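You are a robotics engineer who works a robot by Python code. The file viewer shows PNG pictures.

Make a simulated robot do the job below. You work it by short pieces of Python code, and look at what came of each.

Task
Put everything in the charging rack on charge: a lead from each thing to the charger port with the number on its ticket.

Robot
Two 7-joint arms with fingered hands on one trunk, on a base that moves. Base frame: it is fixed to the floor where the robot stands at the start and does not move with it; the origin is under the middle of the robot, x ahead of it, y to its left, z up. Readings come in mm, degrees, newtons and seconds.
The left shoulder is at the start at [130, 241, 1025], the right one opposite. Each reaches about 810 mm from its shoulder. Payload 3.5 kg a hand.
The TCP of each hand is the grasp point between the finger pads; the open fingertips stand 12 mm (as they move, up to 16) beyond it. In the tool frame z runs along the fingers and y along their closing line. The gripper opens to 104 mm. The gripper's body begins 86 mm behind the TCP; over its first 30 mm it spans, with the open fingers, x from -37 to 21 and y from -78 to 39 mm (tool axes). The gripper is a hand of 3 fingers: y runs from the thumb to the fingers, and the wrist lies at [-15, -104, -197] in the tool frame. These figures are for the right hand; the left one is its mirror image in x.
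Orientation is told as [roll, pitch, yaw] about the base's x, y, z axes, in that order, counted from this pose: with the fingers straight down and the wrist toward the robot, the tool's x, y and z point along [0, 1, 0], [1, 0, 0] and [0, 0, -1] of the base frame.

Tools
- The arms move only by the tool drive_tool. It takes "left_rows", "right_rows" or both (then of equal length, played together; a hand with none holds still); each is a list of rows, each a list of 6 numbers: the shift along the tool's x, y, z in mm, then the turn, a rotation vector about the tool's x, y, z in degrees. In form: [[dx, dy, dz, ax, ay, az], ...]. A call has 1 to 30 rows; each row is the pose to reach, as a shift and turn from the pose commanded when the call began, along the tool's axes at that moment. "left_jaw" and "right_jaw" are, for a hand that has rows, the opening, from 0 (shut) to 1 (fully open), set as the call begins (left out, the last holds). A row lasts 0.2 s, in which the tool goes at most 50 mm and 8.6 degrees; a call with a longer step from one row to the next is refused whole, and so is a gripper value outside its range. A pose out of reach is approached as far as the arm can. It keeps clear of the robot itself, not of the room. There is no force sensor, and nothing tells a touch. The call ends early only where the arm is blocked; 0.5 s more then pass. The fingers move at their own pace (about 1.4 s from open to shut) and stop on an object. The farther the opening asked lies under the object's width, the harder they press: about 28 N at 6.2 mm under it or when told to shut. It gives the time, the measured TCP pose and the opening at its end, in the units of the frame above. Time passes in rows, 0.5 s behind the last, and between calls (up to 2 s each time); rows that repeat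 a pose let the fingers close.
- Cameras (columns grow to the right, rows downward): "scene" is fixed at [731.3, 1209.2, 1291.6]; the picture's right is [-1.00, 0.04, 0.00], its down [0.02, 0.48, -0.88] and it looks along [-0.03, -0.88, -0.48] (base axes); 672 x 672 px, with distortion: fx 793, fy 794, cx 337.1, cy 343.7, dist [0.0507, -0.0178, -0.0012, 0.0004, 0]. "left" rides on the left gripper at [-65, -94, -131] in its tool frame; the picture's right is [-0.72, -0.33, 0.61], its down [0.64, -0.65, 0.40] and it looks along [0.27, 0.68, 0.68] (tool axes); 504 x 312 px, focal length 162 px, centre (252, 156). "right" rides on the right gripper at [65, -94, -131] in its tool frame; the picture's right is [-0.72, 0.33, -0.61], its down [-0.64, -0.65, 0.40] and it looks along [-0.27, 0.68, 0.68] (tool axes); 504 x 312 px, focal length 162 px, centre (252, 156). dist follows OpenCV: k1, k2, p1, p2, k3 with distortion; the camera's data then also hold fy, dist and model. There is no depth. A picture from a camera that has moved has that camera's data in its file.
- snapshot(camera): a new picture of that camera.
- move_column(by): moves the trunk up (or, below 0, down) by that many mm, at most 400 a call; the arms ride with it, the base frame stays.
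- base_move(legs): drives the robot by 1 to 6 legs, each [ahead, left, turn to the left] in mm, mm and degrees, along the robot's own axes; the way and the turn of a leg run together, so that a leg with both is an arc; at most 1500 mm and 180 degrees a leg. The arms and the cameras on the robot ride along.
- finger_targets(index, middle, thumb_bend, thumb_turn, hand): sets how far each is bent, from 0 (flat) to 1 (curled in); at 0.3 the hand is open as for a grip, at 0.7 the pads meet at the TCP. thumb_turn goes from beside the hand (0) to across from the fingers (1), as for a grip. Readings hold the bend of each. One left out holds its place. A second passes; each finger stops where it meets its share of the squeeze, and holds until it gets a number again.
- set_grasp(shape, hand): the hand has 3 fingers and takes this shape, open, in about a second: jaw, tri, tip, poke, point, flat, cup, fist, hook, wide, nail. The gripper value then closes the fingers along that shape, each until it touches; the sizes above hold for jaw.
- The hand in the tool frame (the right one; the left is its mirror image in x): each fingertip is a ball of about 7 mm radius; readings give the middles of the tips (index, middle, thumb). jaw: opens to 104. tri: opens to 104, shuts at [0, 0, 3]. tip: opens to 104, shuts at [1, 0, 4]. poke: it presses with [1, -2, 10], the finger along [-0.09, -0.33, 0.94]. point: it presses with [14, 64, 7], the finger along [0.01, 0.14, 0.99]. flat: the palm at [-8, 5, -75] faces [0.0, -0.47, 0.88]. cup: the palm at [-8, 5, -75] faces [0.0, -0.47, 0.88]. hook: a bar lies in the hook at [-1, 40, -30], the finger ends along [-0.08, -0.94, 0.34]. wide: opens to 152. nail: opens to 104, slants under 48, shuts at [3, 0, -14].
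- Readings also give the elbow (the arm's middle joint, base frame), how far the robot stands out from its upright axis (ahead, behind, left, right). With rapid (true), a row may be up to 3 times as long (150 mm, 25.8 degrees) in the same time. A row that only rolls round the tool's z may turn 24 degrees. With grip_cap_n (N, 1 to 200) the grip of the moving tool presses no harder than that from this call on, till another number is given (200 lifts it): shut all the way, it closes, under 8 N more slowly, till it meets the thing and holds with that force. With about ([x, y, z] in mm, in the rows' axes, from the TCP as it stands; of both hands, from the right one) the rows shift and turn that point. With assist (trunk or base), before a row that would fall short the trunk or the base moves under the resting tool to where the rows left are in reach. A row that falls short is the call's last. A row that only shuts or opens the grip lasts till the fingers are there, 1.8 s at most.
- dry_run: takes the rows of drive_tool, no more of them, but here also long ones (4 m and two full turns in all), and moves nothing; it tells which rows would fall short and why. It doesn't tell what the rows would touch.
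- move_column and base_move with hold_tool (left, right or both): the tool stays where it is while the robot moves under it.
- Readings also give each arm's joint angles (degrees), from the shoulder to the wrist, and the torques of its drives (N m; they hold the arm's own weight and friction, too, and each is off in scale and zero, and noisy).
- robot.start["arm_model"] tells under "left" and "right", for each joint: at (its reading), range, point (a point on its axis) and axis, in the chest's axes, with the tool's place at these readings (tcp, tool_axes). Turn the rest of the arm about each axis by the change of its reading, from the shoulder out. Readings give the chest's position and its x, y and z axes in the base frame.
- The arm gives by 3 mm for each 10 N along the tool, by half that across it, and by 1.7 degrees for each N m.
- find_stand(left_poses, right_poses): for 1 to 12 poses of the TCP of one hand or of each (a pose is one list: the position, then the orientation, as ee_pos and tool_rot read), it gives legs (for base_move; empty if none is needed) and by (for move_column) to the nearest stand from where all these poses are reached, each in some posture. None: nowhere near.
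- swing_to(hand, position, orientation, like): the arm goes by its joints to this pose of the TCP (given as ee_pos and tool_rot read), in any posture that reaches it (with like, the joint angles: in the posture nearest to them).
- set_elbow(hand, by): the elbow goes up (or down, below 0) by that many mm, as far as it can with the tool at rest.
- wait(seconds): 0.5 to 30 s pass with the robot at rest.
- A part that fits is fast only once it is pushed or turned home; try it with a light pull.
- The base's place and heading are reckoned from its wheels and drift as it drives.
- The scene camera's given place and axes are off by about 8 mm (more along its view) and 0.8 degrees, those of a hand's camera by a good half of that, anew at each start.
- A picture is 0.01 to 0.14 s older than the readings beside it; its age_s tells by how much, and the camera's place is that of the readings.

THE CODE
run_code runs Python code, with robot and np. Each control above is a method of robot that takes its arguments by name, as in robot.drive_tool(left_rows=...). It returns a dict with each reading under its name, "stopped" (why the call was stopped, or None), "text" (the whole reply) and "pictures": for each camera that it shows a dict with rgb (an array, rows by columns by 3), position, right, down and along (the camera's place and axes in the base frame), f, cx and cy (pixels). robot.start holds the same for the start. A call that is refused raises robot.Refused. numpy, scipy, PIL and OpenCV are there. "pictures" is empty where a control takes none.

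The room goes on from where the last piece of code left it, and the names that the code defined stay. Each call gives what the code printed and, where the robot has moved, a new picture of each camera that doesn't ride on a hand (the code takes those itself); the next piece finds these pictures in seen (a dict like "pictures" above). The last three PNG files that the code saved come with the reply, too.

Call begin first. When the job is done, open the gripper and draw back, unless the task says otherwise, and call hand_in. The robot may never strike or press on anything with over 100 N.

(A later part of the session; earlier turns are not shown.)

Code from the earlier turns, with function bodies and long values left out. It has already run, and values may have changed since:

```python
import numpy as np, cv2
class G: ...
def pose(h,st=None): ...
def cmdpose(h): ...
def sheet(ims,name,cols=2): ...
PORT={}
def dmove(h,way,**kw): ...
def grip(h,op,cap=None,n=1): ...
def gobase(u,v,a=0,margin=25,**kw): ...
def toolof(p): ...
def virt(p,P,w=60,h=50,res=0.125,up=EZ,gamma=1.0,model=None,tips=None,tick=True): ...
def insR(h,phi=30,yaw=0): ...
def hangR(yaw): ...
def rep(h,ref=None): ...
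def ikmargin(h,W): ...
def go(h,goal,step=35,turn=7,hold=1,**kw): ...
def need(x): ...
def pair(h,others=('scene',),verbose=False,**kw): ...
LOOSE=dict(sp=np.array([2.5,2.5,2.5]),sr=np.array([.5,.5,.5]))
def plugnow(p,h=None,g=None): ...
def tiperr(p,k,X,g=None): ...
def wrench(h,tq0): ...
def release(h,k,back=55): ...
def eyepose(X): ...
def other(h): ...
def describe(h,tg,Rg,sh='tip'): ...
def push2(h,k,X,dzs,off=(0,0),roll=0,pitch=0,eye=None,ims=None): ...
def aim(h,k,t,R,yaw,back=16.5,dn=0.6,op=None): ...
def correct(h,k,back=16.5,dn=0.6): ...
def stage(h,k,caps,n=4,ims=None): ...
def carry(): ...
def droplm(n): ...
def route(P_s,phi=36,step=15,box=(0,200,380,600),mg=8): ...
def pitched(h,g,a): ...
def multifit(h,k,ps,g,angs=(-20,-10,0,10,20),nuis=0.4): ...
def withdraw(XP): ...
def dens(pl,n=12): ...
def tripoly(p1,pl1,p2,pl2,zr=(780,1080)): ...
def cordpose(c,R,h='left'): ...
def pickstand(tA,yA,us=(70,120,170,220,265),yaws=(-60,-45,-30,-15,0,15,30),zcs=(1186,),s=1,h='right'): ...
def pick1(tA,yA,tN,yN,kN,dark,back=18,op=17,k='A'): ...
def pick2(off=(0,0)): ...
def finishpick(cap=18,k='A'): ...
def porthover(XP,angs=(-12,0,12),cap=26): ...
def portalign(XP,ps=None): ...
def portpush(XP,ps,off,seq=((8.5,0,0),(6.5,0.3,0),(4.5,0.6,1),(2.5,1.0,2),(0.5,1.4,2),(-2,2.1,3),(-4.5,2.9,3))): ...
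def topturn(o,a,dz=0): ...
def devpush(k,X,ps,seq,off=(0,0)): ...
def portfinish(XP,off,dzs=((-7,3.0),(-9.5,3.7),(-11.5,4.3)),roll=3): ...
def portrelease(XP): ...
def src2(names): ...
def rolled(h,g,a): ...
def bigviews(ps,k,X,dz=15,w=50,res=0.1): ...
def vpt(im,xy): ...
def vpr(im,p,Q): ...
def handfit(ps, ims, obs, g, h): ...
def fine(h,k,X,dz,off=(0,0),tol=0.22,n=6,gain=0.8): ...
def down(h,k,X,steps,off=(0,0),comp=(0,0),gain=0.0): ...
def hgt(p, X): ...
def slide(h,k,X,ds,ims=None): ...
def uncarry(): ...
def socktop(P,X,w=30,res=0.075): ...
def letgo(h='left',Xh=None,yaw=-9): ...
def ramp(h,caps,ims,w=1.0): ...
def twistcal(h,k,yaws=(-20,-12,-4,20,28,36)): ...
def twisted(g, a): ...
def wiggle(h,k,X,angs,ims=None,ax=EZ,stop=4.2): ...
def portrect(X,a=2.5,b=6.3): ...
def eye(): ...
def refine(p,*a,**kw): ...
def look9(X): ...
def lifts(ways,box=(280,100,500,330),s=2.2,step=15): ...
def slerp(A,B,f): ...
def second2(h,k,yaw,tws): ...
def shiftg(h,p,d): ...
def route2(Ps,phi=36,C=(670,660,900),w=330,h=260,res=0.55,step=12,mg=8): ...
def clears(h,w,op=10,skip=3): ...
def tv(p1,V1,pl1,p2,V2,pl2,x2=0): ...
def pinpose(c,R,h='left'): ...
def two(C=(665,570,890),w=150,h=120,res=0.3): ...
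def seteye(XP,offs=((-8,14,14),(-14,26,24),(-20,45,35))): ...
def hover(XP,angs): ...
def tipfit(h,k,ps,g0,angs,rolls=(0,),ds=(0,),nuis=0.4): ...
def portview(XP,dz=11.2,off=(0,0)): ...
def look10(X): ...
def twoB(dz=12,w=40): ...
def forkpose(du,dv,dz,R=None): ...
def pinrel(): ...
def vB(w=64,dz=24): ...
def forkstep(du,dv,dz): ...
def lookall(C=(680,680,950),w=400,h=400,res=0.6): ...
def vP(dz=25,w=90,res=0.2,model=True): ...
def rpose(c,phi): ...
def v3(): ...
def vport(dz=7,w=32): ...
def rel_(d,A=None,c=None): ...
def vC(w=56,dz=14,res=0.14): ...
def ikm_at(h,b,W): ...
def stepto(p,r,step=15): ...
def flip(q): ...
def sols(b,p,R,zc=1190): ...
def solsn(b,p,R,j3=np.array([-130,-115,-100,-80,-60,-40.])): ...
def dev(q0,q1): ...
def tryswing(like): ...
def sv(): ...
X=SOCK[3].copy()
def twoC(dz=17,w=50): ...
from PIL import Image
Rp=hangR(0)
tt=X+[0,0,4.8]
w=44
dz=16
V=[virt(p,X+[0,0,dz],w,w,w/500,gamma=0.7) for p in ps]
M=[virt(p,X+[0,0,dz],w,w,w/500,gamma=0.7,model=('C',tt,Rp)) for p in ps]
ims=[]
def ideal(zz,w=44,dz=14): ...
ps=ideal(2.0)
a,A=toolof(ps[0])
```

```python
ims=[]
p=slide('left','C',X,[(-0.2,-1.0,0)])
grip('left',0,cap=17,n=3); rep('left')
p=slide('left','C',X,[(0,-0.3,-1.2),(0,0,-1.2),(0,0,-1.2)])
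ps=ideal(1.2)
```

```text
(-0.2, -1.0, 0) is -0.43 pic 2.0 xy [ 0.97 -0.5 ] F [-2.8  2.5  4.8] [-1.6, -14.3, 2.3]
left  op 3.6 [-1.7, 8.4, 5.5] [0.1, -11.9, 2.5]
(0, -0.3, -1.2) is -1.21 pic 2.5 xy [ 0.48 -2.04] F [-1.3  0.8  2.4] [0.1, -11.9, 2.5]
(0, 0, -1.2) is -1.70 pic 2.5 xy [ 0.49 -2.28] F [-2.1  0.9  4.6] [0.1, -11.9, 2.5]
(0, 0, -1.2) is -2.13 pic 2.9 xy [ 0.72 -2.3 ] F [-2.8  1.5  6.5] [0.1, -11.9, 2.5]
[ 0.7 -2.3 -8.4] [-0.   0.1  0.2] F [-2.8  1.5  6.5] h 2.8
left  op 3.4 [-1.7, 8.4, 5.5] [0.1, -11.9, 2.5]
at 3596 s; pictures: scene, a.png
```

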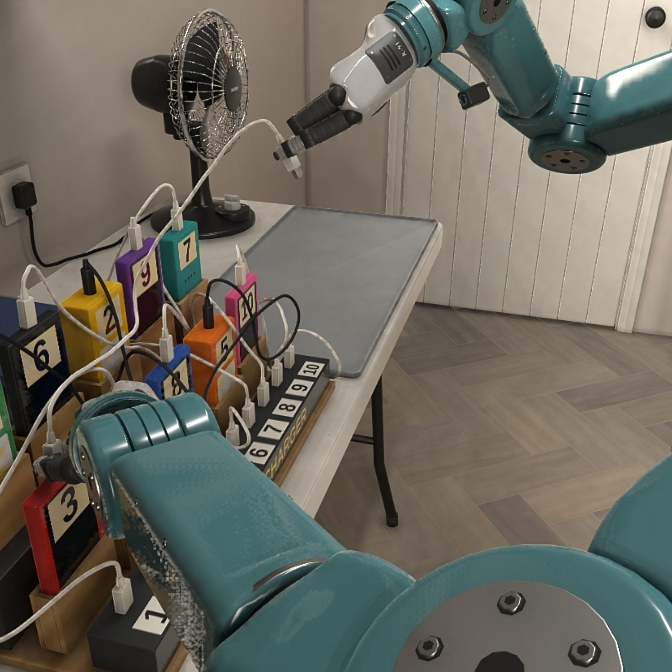

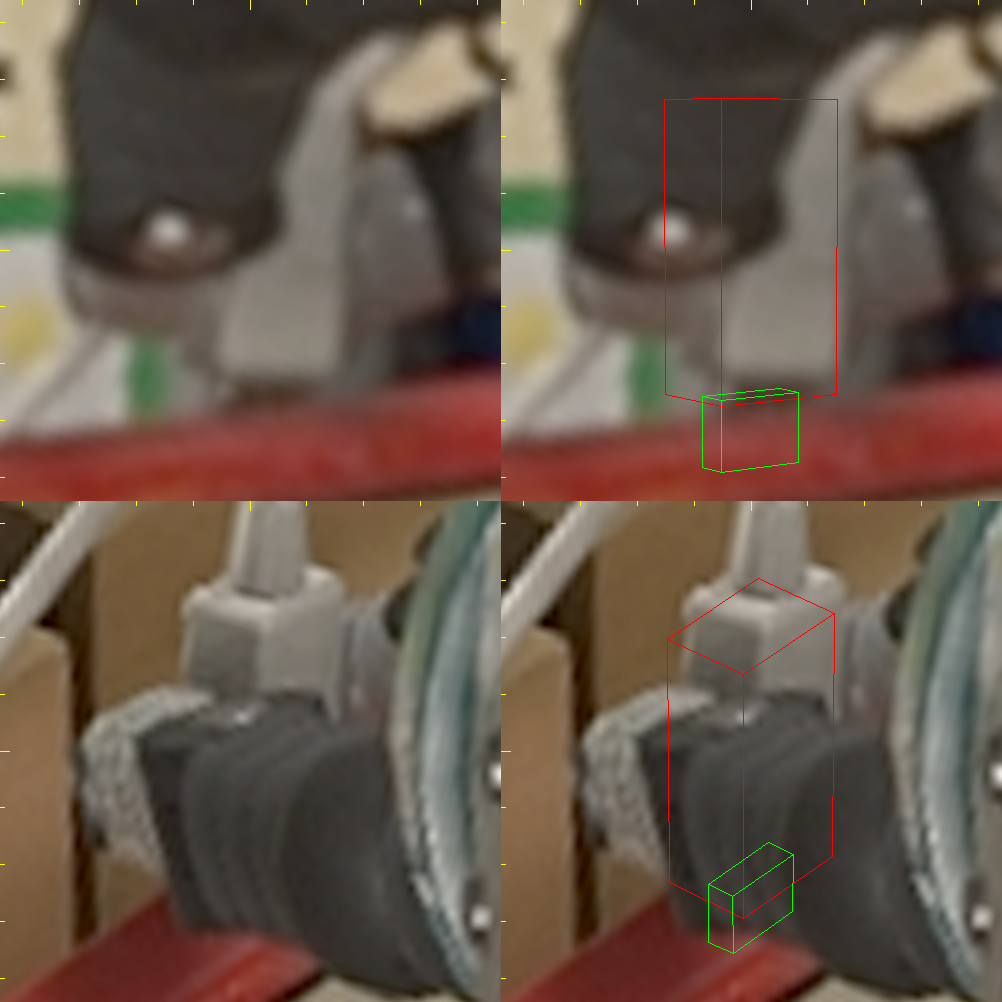

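```python
p=slide('left','C',X,[(0.3,1.0,0),(0,0.3,-1.0),(0,0,-1.0)])
ps=ideal(1.2)
a,A=toolof(ps[0]); print([(a+A@np.array(t)-X).round(1) for t in G.st['left_fingertips']])
```

```text
(0.3, 1.0, 0) is -1.91 pic 2.9 xy [ 0.83 -2.14] F [-1.9  1.1  6.2] [0.1, -11.9, 2.5]
(0, 0.3, -1.0) is -2.30 pic 3.0 xy [ 2.03 -2.23] F [-4.6  2.2  8.1] [0.1, -11.9, 2.5]
(0, 0, -1.0) is -2.29 pic 2.7 xy [ 1.27 -1.9 ] F [-3.   1.2  7.7] [0.1, -11.9, 2.5]
[ 1.3 -1.9 -8.6] [-0.   0.   0.2] F [-3.   1.2  7.7] h 2.6
left  op 4.0 [-1.2, 8.3, 5.4] [0.1, -11.9, 2.5]
[array([  2.7, -13. ,  11.5]), array([-46.5,   0.4,  51.7]), array([ 1.7,  7.3, 13.3])]
at 3598 s; pictures: scene, a.png
```

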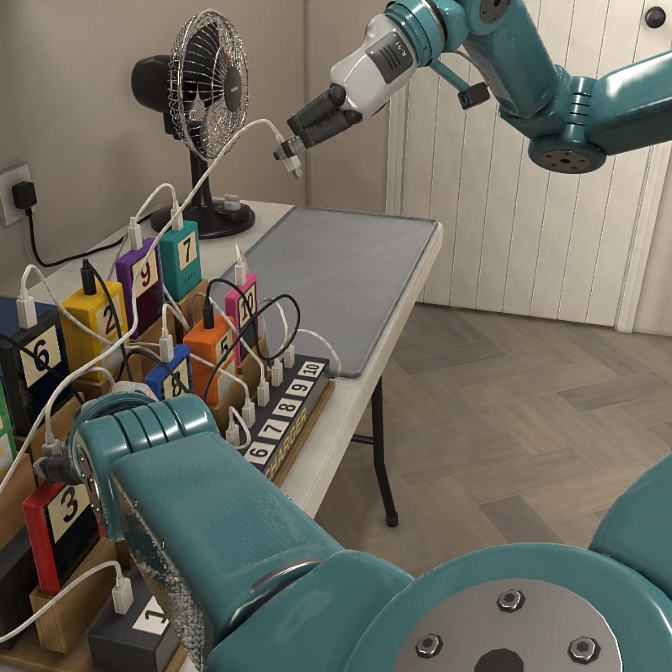

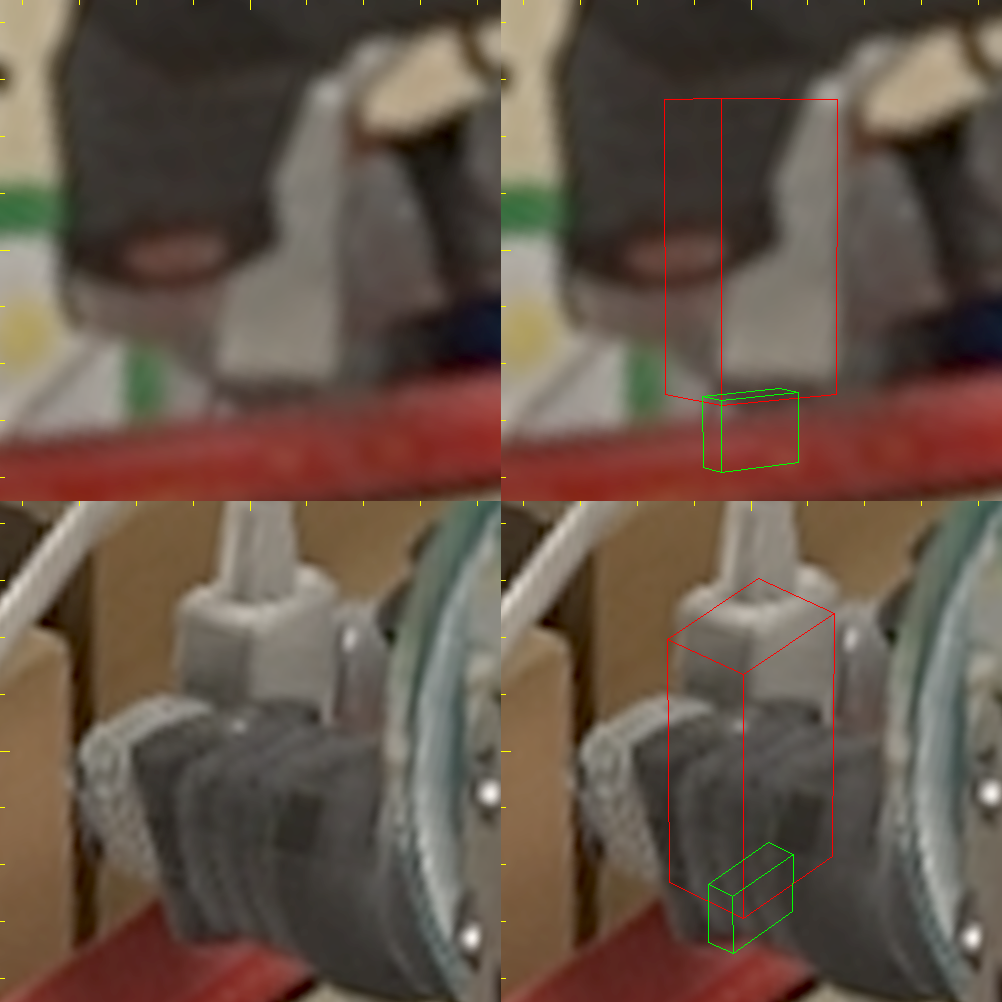

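```python
p=slide('left','C',X,[(-0.2,0.9,0),(0,0.8,0),(0,0.6,0)])
ps=ideal(1.2)
a,A=toolof(ps[0]); print([(a+A@np.array(t)-X).round(1) for t in G.st['left_fingertips']])
```

```text
(-0.2, 0.9, 0) is -4.19 pic 1.1 xy [ 1.07 -1.07] F [-0.9  0.5  5.3] [-1.4, -11.5, 3.3]
(0, 0.8, 0) is -3.87 pic 1.1 xy [ 0.98 -0.36] F [-1.6  0.7  4.6] [-2.4, -12.1, 3.2]
(0, 0.6, 0) is -3.84 pic 1.1 xy [ 0.76 -0.13] F [-2.5  0.3  4.6] [-2.4, -12.1, 3.2]
[  0.8  -0.1 -10.1] [-0.1  0.2  0.2] F [-2.5  0.3  4.6] h 1.1
left  op 3.3 [-1.2, 8.3, 5.4] [-2.4, -12.1, 3.2]
[array([  2.3, -11.3,   9.9]), array([-46.8,   2.2,  50.3]), array([0.6, 9.2, 9.2])]
at 3600 s; pictures: scene, a.png
```

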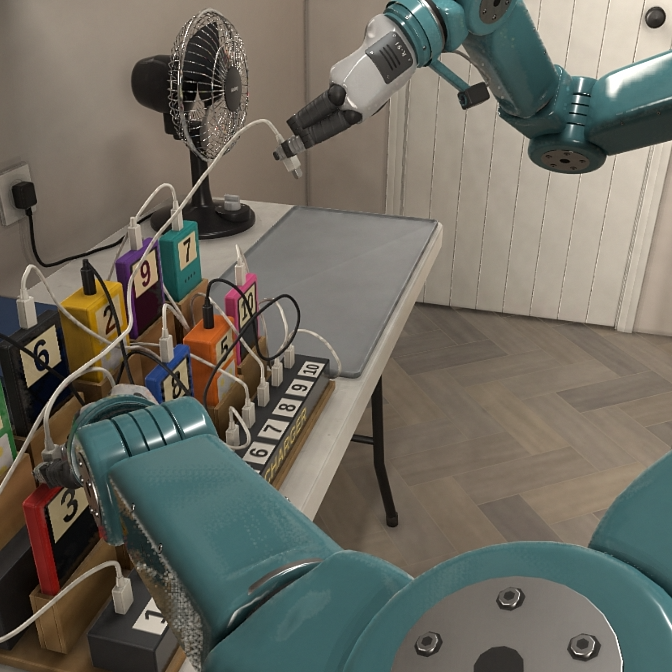

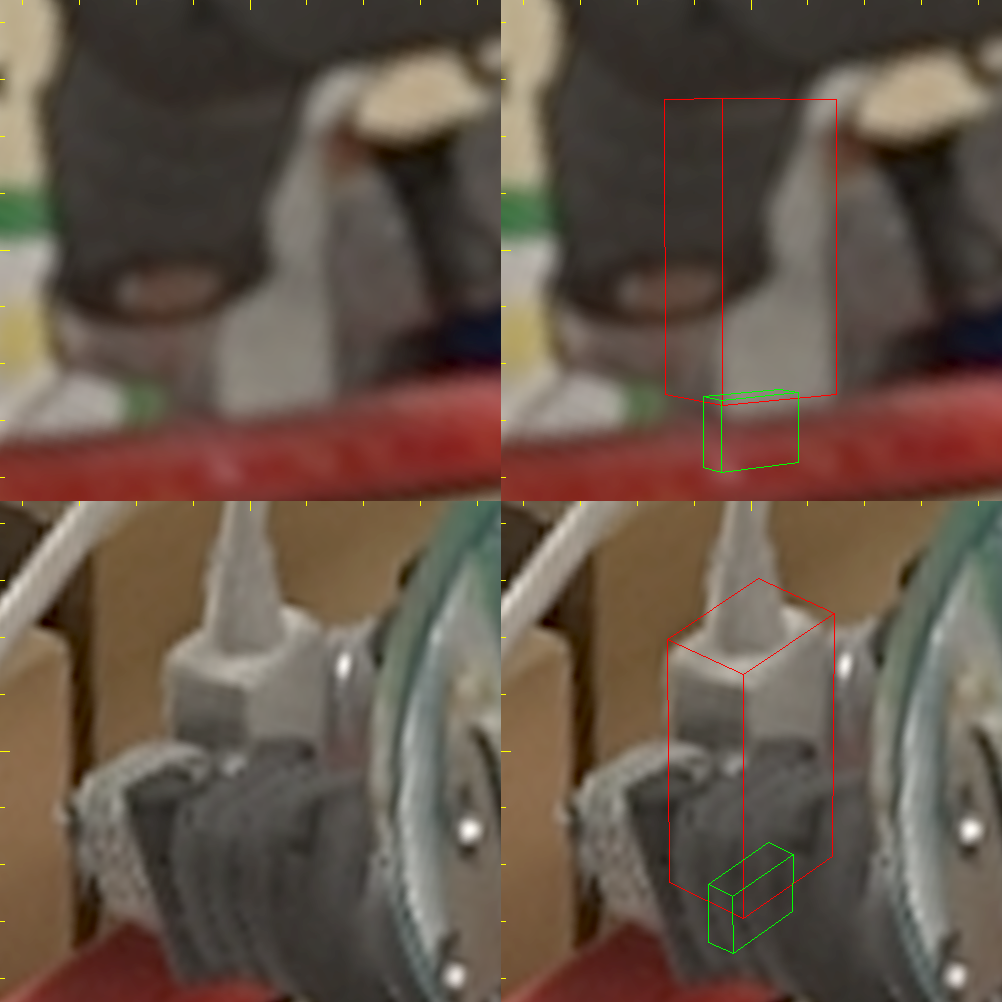

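```python
ims=[]
p=slide('left','C',X,[(0,0,-1.2),(0,0,-1.2)],ims)
p=slide('left','C',X,[(0,0,3),(0,0,2),(0,0,1.5),(0,0,1.2)],ims)
sheet(ims,'a.png',4)
```

```text
(0, 0, -1.2) is -4.04 pic 1.1 xy [ 0.65 -0.07] F [-2.7  0.2  5.8] [-2.4, -12.1, 3.2]
(0, 0, -1.2) is -4.73 pic 1.1 xy [ 0.58 -0.38] F [-2.6  0.3  7.1] [-1.4, -11.9, 2.9]
(0, 0, 3) is -4.29 pic 1.1 xy [ 0.4  -0.37] F [-3.5  1.5  4.7] [-1.4, -11.9, 2.9]
(0, 0, 2) is -3.80 pic 1.1 xy [-0.07  0.06] F [-3.7  0.   2.4] [-1.8, -12.2, 2.7]
(0, 0, 1.5) is -3.23 pic 1.1 xy [-0.22  0.28] F [-3.3  1.   0.1] [-1.8, -12.2, 2.7]
(0, 0, 1.2) is -3.80 pic 7.1 xy [ 1.32 -1.05] F [-2.2  0.7 -1.2] [-1.8, -12.2, 2.7]
at 3605 s; pictures: scene, a.png
```

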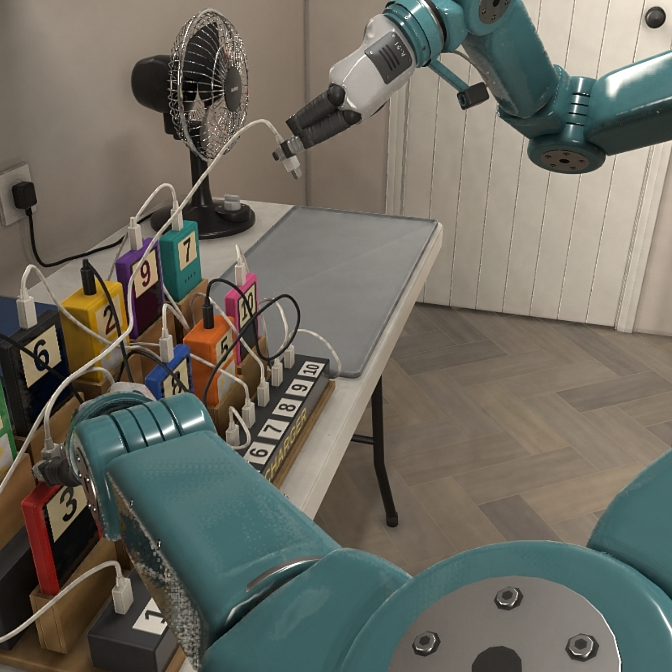

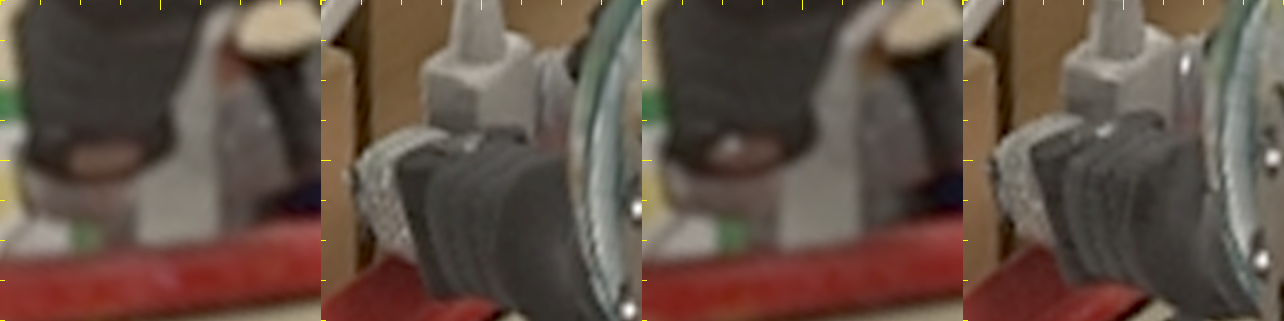

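```python
ims=[]
p=slide('left','C',X,[(-0.3,0.3,1.2)],ims)
p=slide('left','C',X,[(0,0,1.2)],ims)
sheet(ims,'a.png',4)
```

```text
(-0.3, 0.3, 1.2) is -3.84 pic 5.9 xy [ 1.4  -1.19] F [-2.9  1.  -0.7] [-1.8, -12.2, 2.7]
(0, 0, 1.2) is -4.79 pic 5.2 xy [ 3.76 -2.87] F [-2.6  1.  -0.8] [-1.8, -12.2, 2.7]
at 3606 s; pictures: scene, a.png
```

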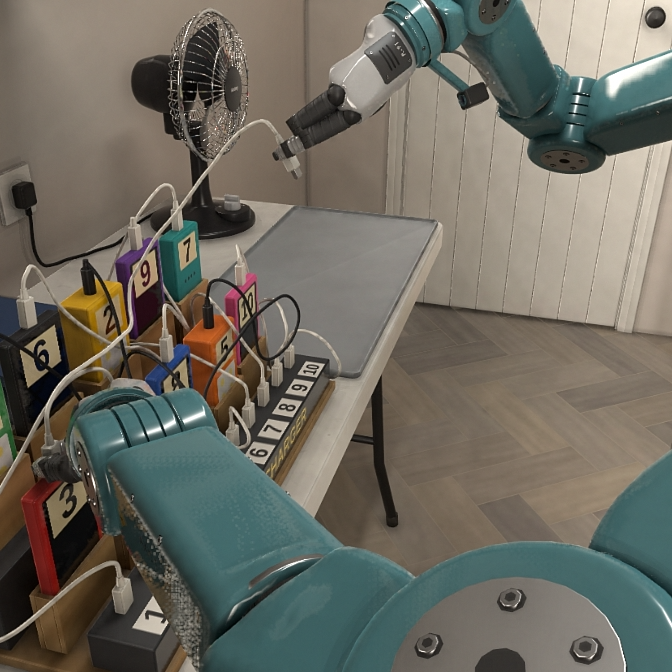

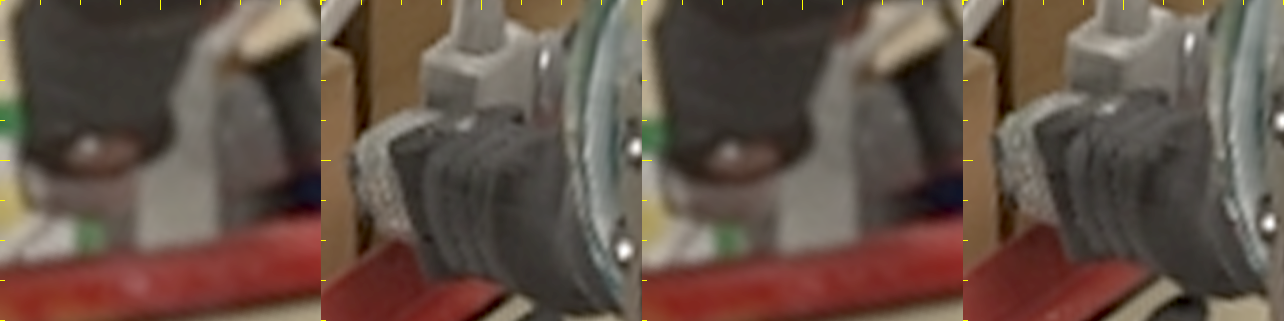

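```python
ims=[]
p=slide('left','C',X,[(0.2,-0.2,-3),(0,0,-3),(0,0,-2.5),(0,0,-2.0)],ims)
p=slide('left','C',X,[(0,0,3),(0,0,2.5)],ims)
sheet(ims,'a.png',4)
import dis
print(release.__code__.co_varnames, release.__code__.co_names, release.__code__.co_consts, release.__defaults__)
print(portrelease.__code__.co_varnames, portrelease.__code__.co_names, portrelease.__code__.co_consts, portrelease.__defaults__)
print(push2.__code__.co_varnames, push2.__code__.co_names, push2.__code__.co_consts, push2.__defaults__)
```

```text
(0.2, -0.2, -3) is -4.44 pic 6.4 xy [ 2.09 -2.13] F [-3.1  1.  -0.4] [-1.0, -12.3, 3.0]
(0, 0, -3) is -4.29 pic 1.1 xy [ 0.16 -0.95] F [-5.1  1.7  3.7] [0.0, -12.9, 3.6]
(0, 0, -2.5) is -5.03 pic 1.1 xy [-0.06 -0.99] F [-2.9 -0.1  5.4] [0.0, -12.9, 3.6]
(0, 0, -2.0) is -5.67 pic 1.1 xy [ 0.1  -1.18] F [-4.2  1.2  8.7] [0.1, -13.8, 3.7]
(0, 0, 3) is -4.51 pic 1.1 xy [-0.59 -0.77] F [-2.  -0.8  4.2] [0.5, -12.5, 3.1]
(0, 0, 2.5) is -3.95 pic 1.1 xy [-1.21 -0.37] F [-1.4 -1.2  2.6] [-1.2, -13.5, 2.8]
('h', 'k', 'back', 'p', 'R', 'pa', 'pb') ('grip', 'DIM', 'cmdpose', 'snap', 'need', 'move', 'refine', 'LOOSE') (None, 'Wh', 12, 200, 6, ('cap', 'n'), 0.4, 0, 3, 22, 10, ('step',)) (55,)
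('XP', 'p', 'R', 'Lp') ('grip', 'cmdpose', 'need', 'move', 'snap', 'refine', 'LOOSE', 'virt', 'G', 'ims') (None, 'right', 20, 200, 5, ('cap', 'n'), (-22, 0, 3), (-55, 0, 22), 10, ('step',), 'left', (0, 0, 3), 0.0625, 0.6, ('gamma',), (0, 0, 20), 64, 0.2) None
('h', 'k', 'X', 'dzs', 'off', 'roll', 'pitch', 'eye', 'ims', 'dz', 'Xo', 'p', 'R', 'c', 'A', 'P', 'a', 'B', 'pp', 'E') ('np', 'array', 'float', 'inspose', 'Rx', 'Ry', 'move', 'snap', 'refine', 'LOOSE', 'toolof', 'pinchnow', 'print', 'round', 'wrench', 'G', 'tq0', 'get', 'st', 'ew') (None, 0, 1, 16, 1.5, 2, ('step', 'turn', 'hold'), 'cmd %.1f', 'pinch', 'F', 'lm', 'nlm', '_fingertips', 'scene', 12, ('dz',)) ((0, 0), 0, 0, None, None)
at 3613 s; pictures: scene, a.png
```

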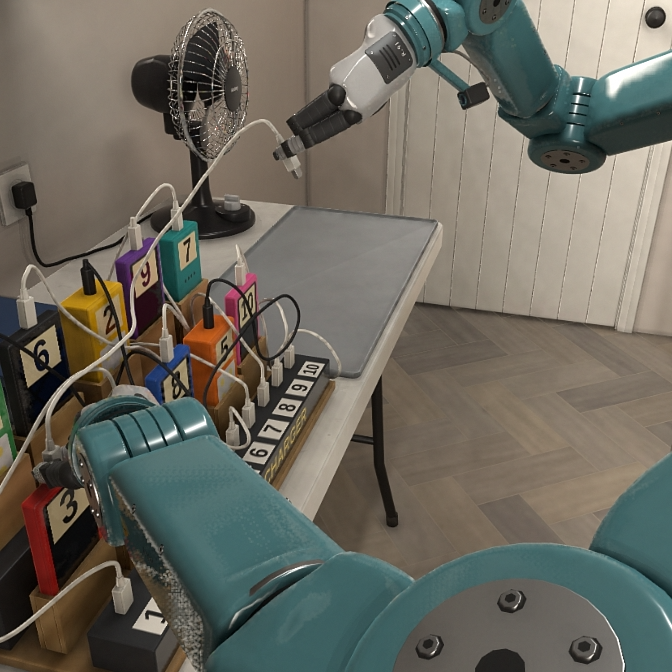

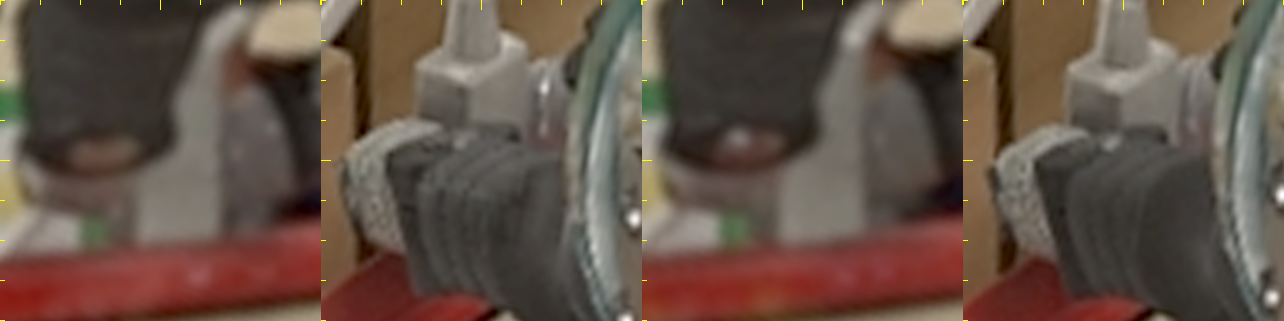

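```python
p=slide('left','C',X,[(0.8,0,1.5)])
r=release('left','C')
ps=pair('left',('scene',),**LOOSE)
V=[virt(p,X+[0,0,14],60,60,0.12,gamma=0.7) for p in ps]; sheet(V,'a.png',2); rep('left')
Image.fromarray(ps[0]['rgb']).resize((1008,624)).save('b.png')
```

```text
(0.8, 0, 1.5) is -3.94 pic 1.1 xy [ 0.14 -1.2 ] F [-2.3  0.4  1.2] [-1.2, -13.5, 2.8]
left  op 25.6 [0.3, 20.3, 3.2] [-0.6, -19.3, 3.1]
at 3618 s; pictures: scene, a.png, b.png
```

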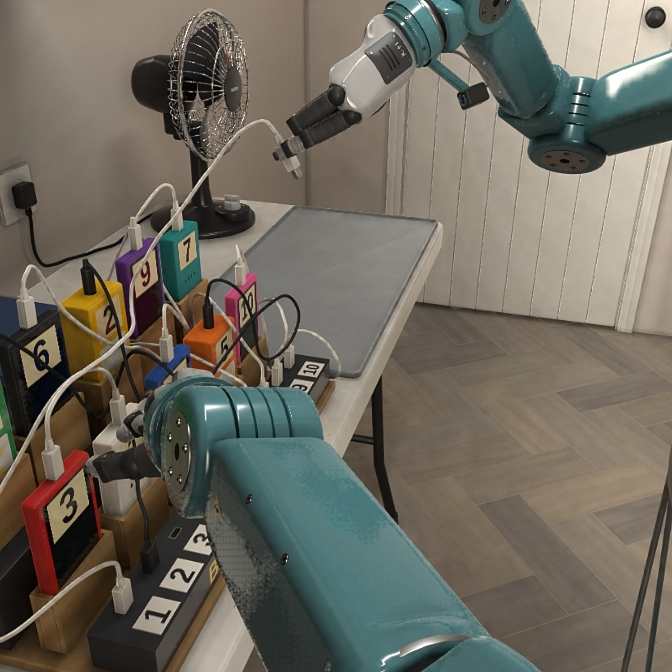

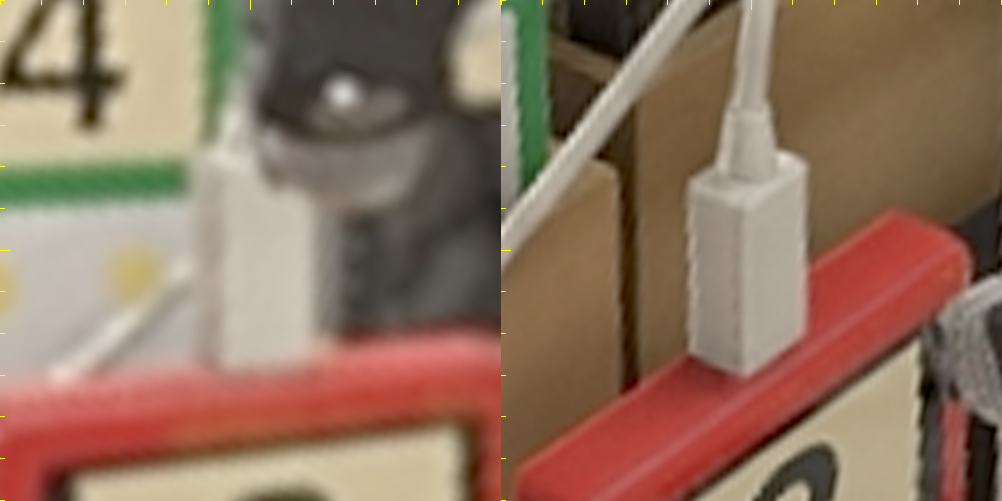

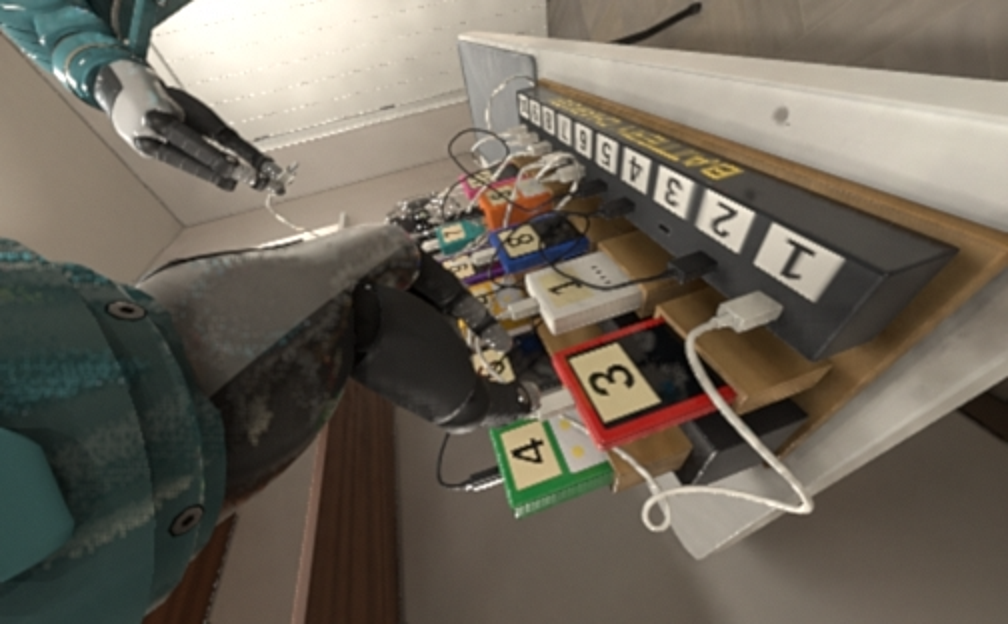

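```python
G.done3dev=True
c,Rc=cmdpose('left'); print(c, pose('right')[0])
need(dmove('left',(c+np.array([-50,10,40.]),Rc),step=15))
grip('left',8,cap=200,n=3)
c,Rc=cmdpose('left')
need(dmove('left',(c+np.array([-30,60,90.]),Rc),step=25))
ps=pair('right',('left','scene'),**LOOSE)
Image.fromarray(ps[0]['rgb']).resize((1008,624)).save('a.png'); Image.fromarray(ps[1]['rgb']).resize((1008,624)).save('b.png')
print(cmdpose('left')[0], G.st['left_joints'] if 'left_joints' in G.st else list(G.st.keys()))
```

```text
[619.1  955.35 937.43] [ 573.71  669.56 1099.5 ]
[ 539.1  1025.35 1067.43] ['stopped', 'text', 'time', 'left_ee_pos', 'left_tool_rot', 'left_opening', 'left_shape', 'left_bend', 'left_fingertips', 'left_joint angles', 'left_joint torques', 'left_elbow', 'right_ee_pos', 'right_tool_rot', 'right_opening', 'right_shape', 'right_bend', 'right_fingertips', 'right_joint angles', 'right_joint torques', 'right_elbow', "left joints allow a turn about the tool's z of", 'trunk travel left (down, up)', 'robot x, y, heading', 'stands out', 'chest position', 'chest axes', 'pictures']
at 3622 s; pictures: scene, a.png, b.png
```

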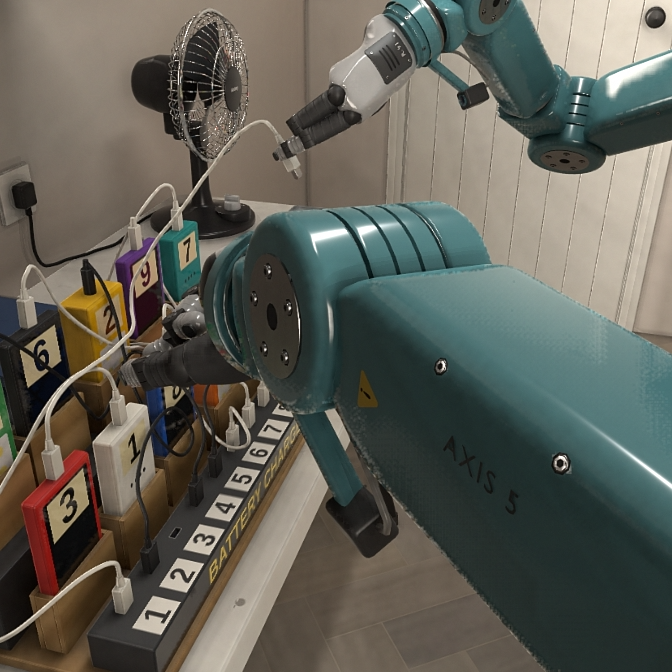

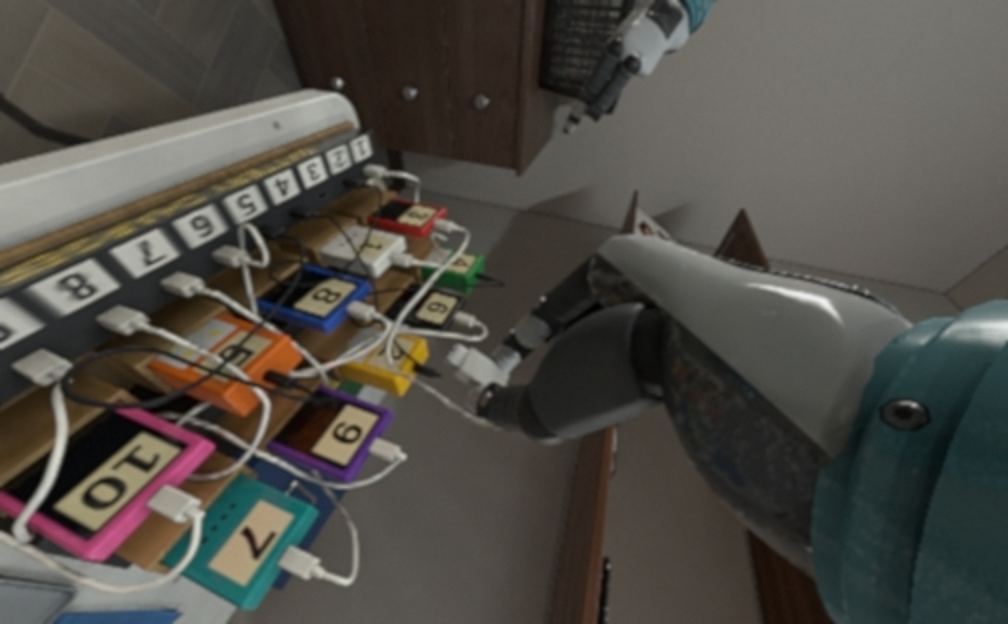

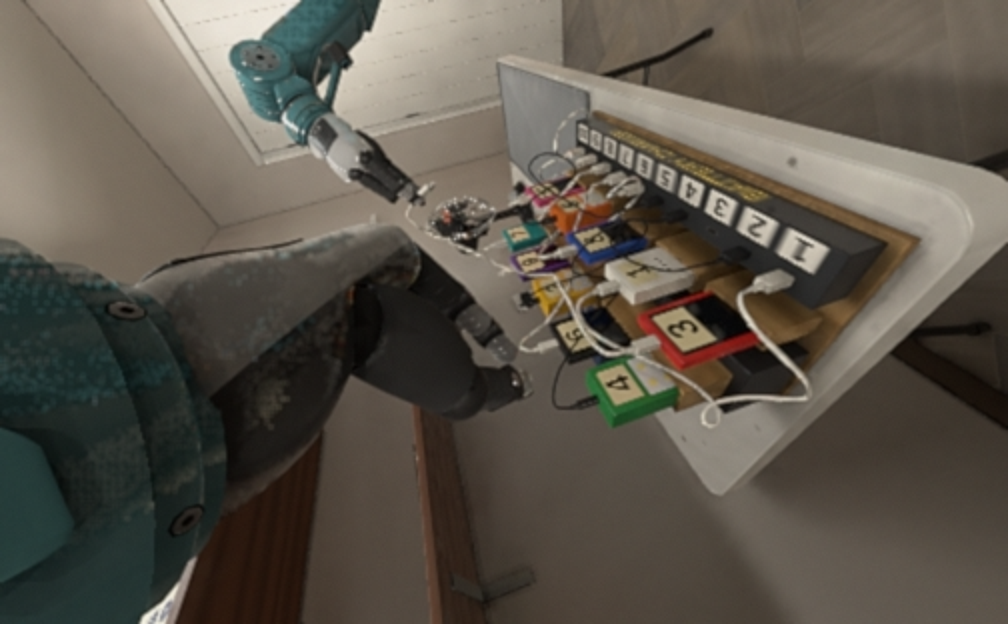

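```python
XP=np.array(PORT[3],float); print(XP)
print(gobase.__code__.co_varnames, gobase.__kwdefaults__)
gobase(55,823,0,hold_tool='right')
pe,Re=eyepose(XP)
print(pe)
need(go('left',(pe+[-40,150,40],Re),margin=15))
print(ikmargin('right',[rpose(XP+[0,0,z],36) for z in (20,60,150)]))
print(cmdpose('right')[0],pose('right')[0]); rep('right')
```

```text
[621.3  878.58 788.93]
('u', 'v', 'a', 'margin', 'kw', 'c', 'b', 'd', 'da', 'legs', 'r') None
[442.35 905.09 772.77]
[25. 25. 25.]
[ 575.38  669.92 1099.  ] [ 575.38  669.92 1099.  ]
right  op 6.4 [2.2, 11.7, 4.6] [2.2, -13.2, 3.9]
at 3632 s; pictures: scene
```

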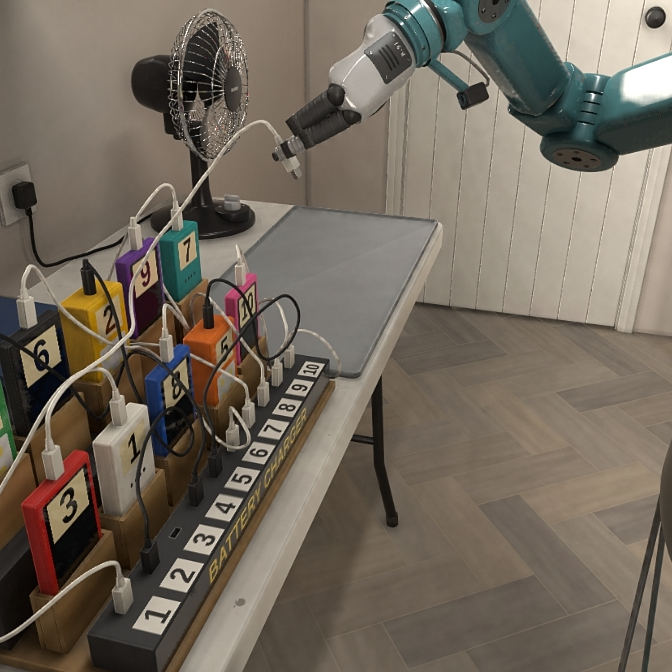

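```python
route2([(590,740,1100),(600,810,1085),(600,865,1050)],phi=36,C=(680,860,930),w=380,h=330,res=0.7)
```

```text
right  op 6.4 [1.5, 13.6, 5.3] [2.2, -13.2, 3.9]
at 3638 s; pictures: scene, a.png
```

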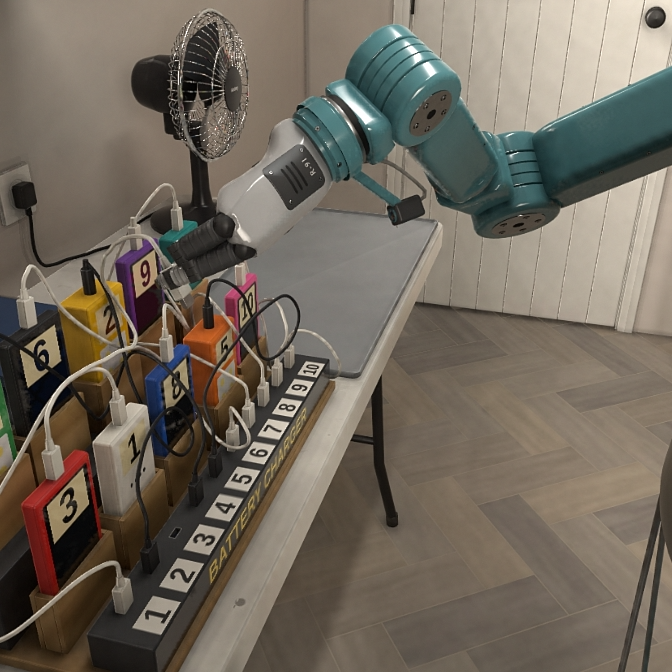

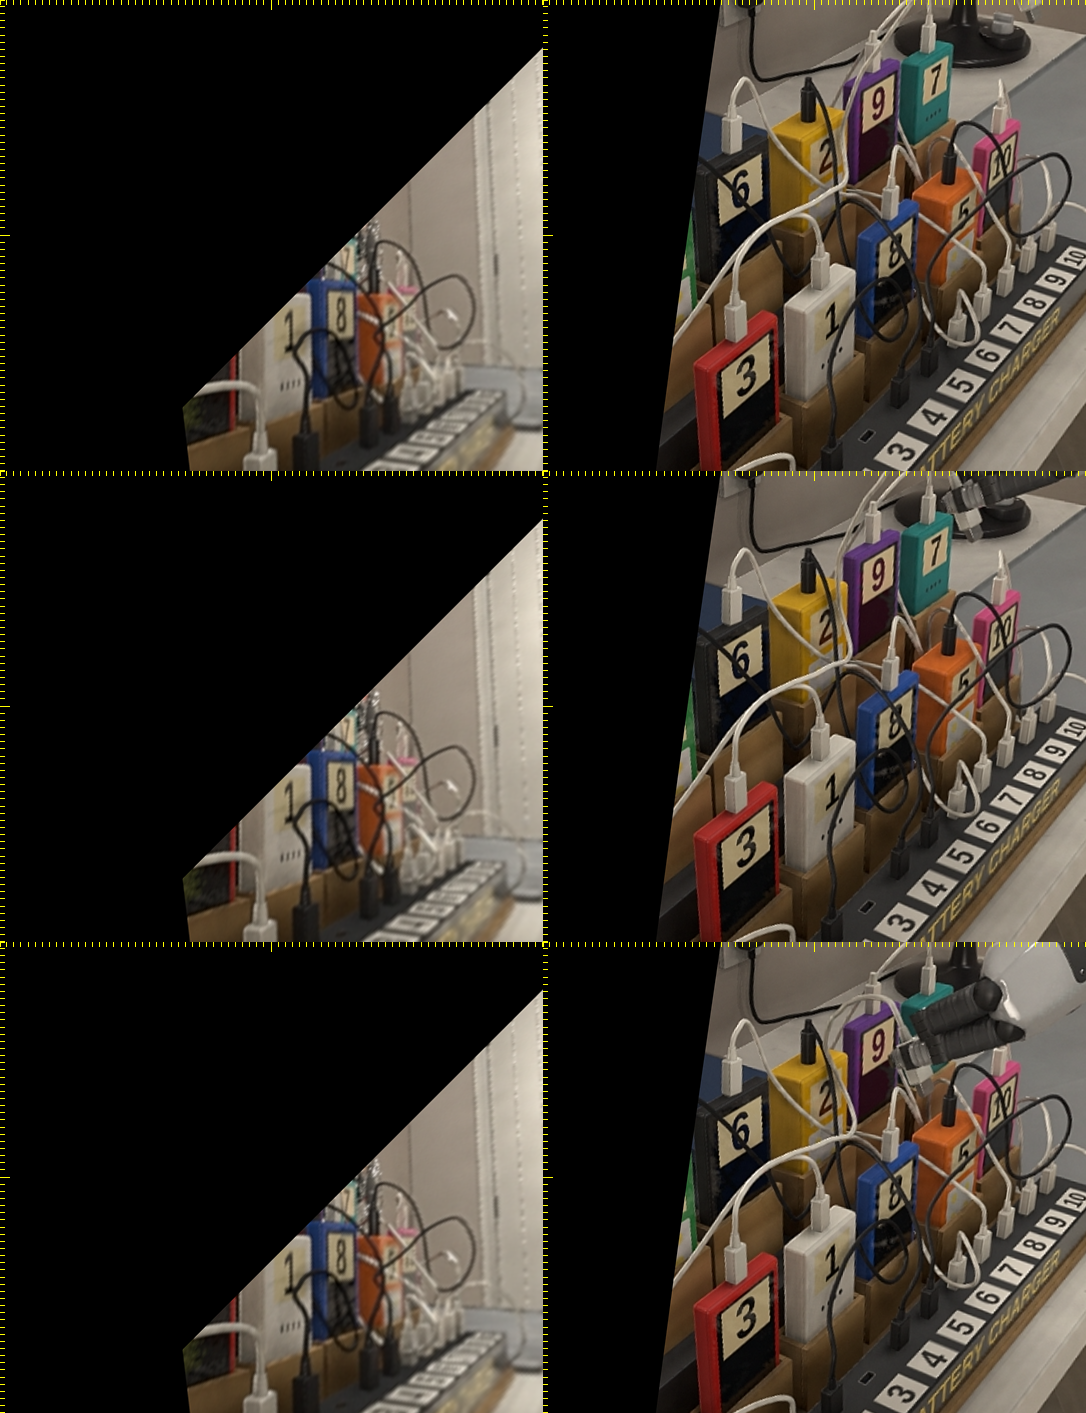

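```python
for P_ in [(580,878,1000),(570,878,950),(570,878,900)]:
    w=(np.array(P_,float),insR('right',36,0)); print(clears('right',w))
route2([(580,878,1000),(570,878,950),(570,878,905)],phi=36,C=(650,860,890),w=330,h=300,res=0.6)
```

```text
{}
{}
{}
right  op 6.4 [1.5, 13.6, 5.3] [2.2, -13.2, 3.9]
at 3642 s; pictures: scene, a.png
```

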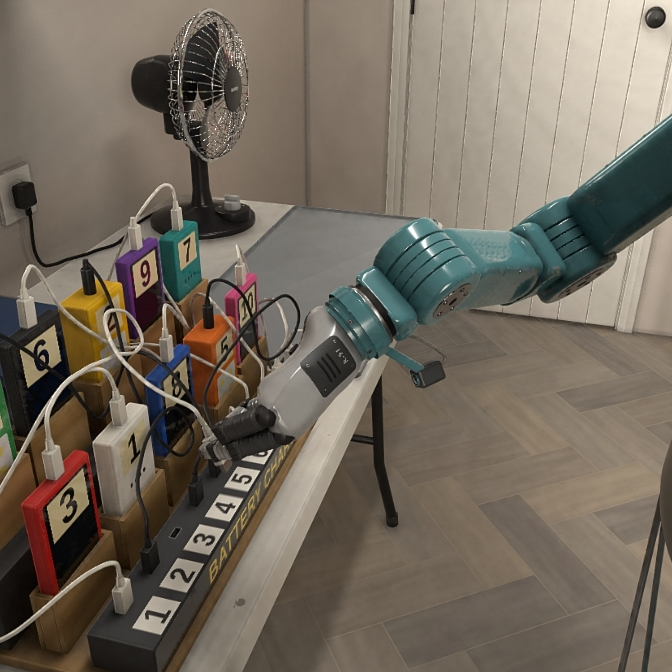

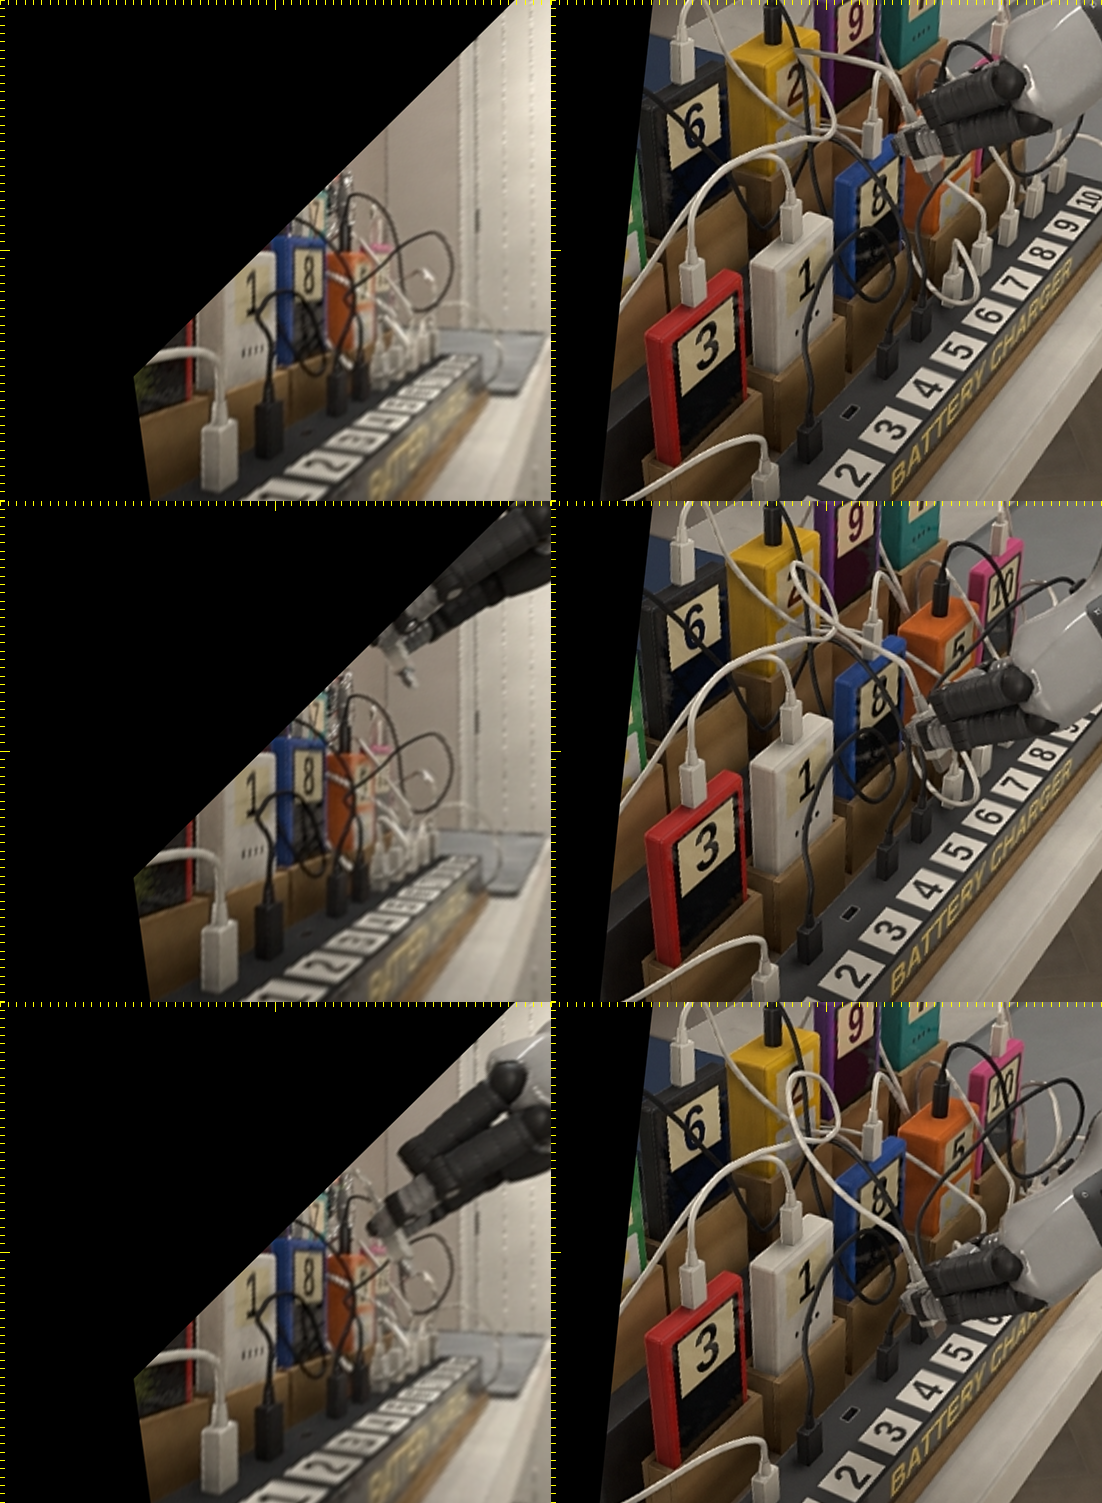

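```python
Lp=seteye(XP)
need(dmove('right',(np.array([585,878,862.]),insR('right',36,0)),step=10,hold=2,margin=8))
ps=pair('right',('left','scene'),**LOOSE); describe('right',*G.g['right'])
t_,R_=plugnow(ps[0]); c=t_-R_[:,0]*12
V=[virt(p,c,80,80,0.2,gamma=0.6) for p in ps]; M=[virt(p,c,80,80,0.2,gamma=0.6,model=('A',t_,R_)) for p in ps]
sheet(V+M,'a.png',3); print([p.get('nlm') for p in ps]); rep('right')
```

```text
left dx [ 3.23  1.04 -0.9  -0.19 -0.22  0.07] lm 4/4 med 0.09
right pinch(back,w,n) [20.  -1.7  2.4] rot(tw,pitch,yaw) [-3.6 -2.8 -1.4] tip [23.8 -0.4 19.1]
[11, 4, None]
right  op 6.4 [1.5, 13.6, 5.3] [2.2, -13.2, 3.9]
at 3649 s; pictures: scene, a.png
```

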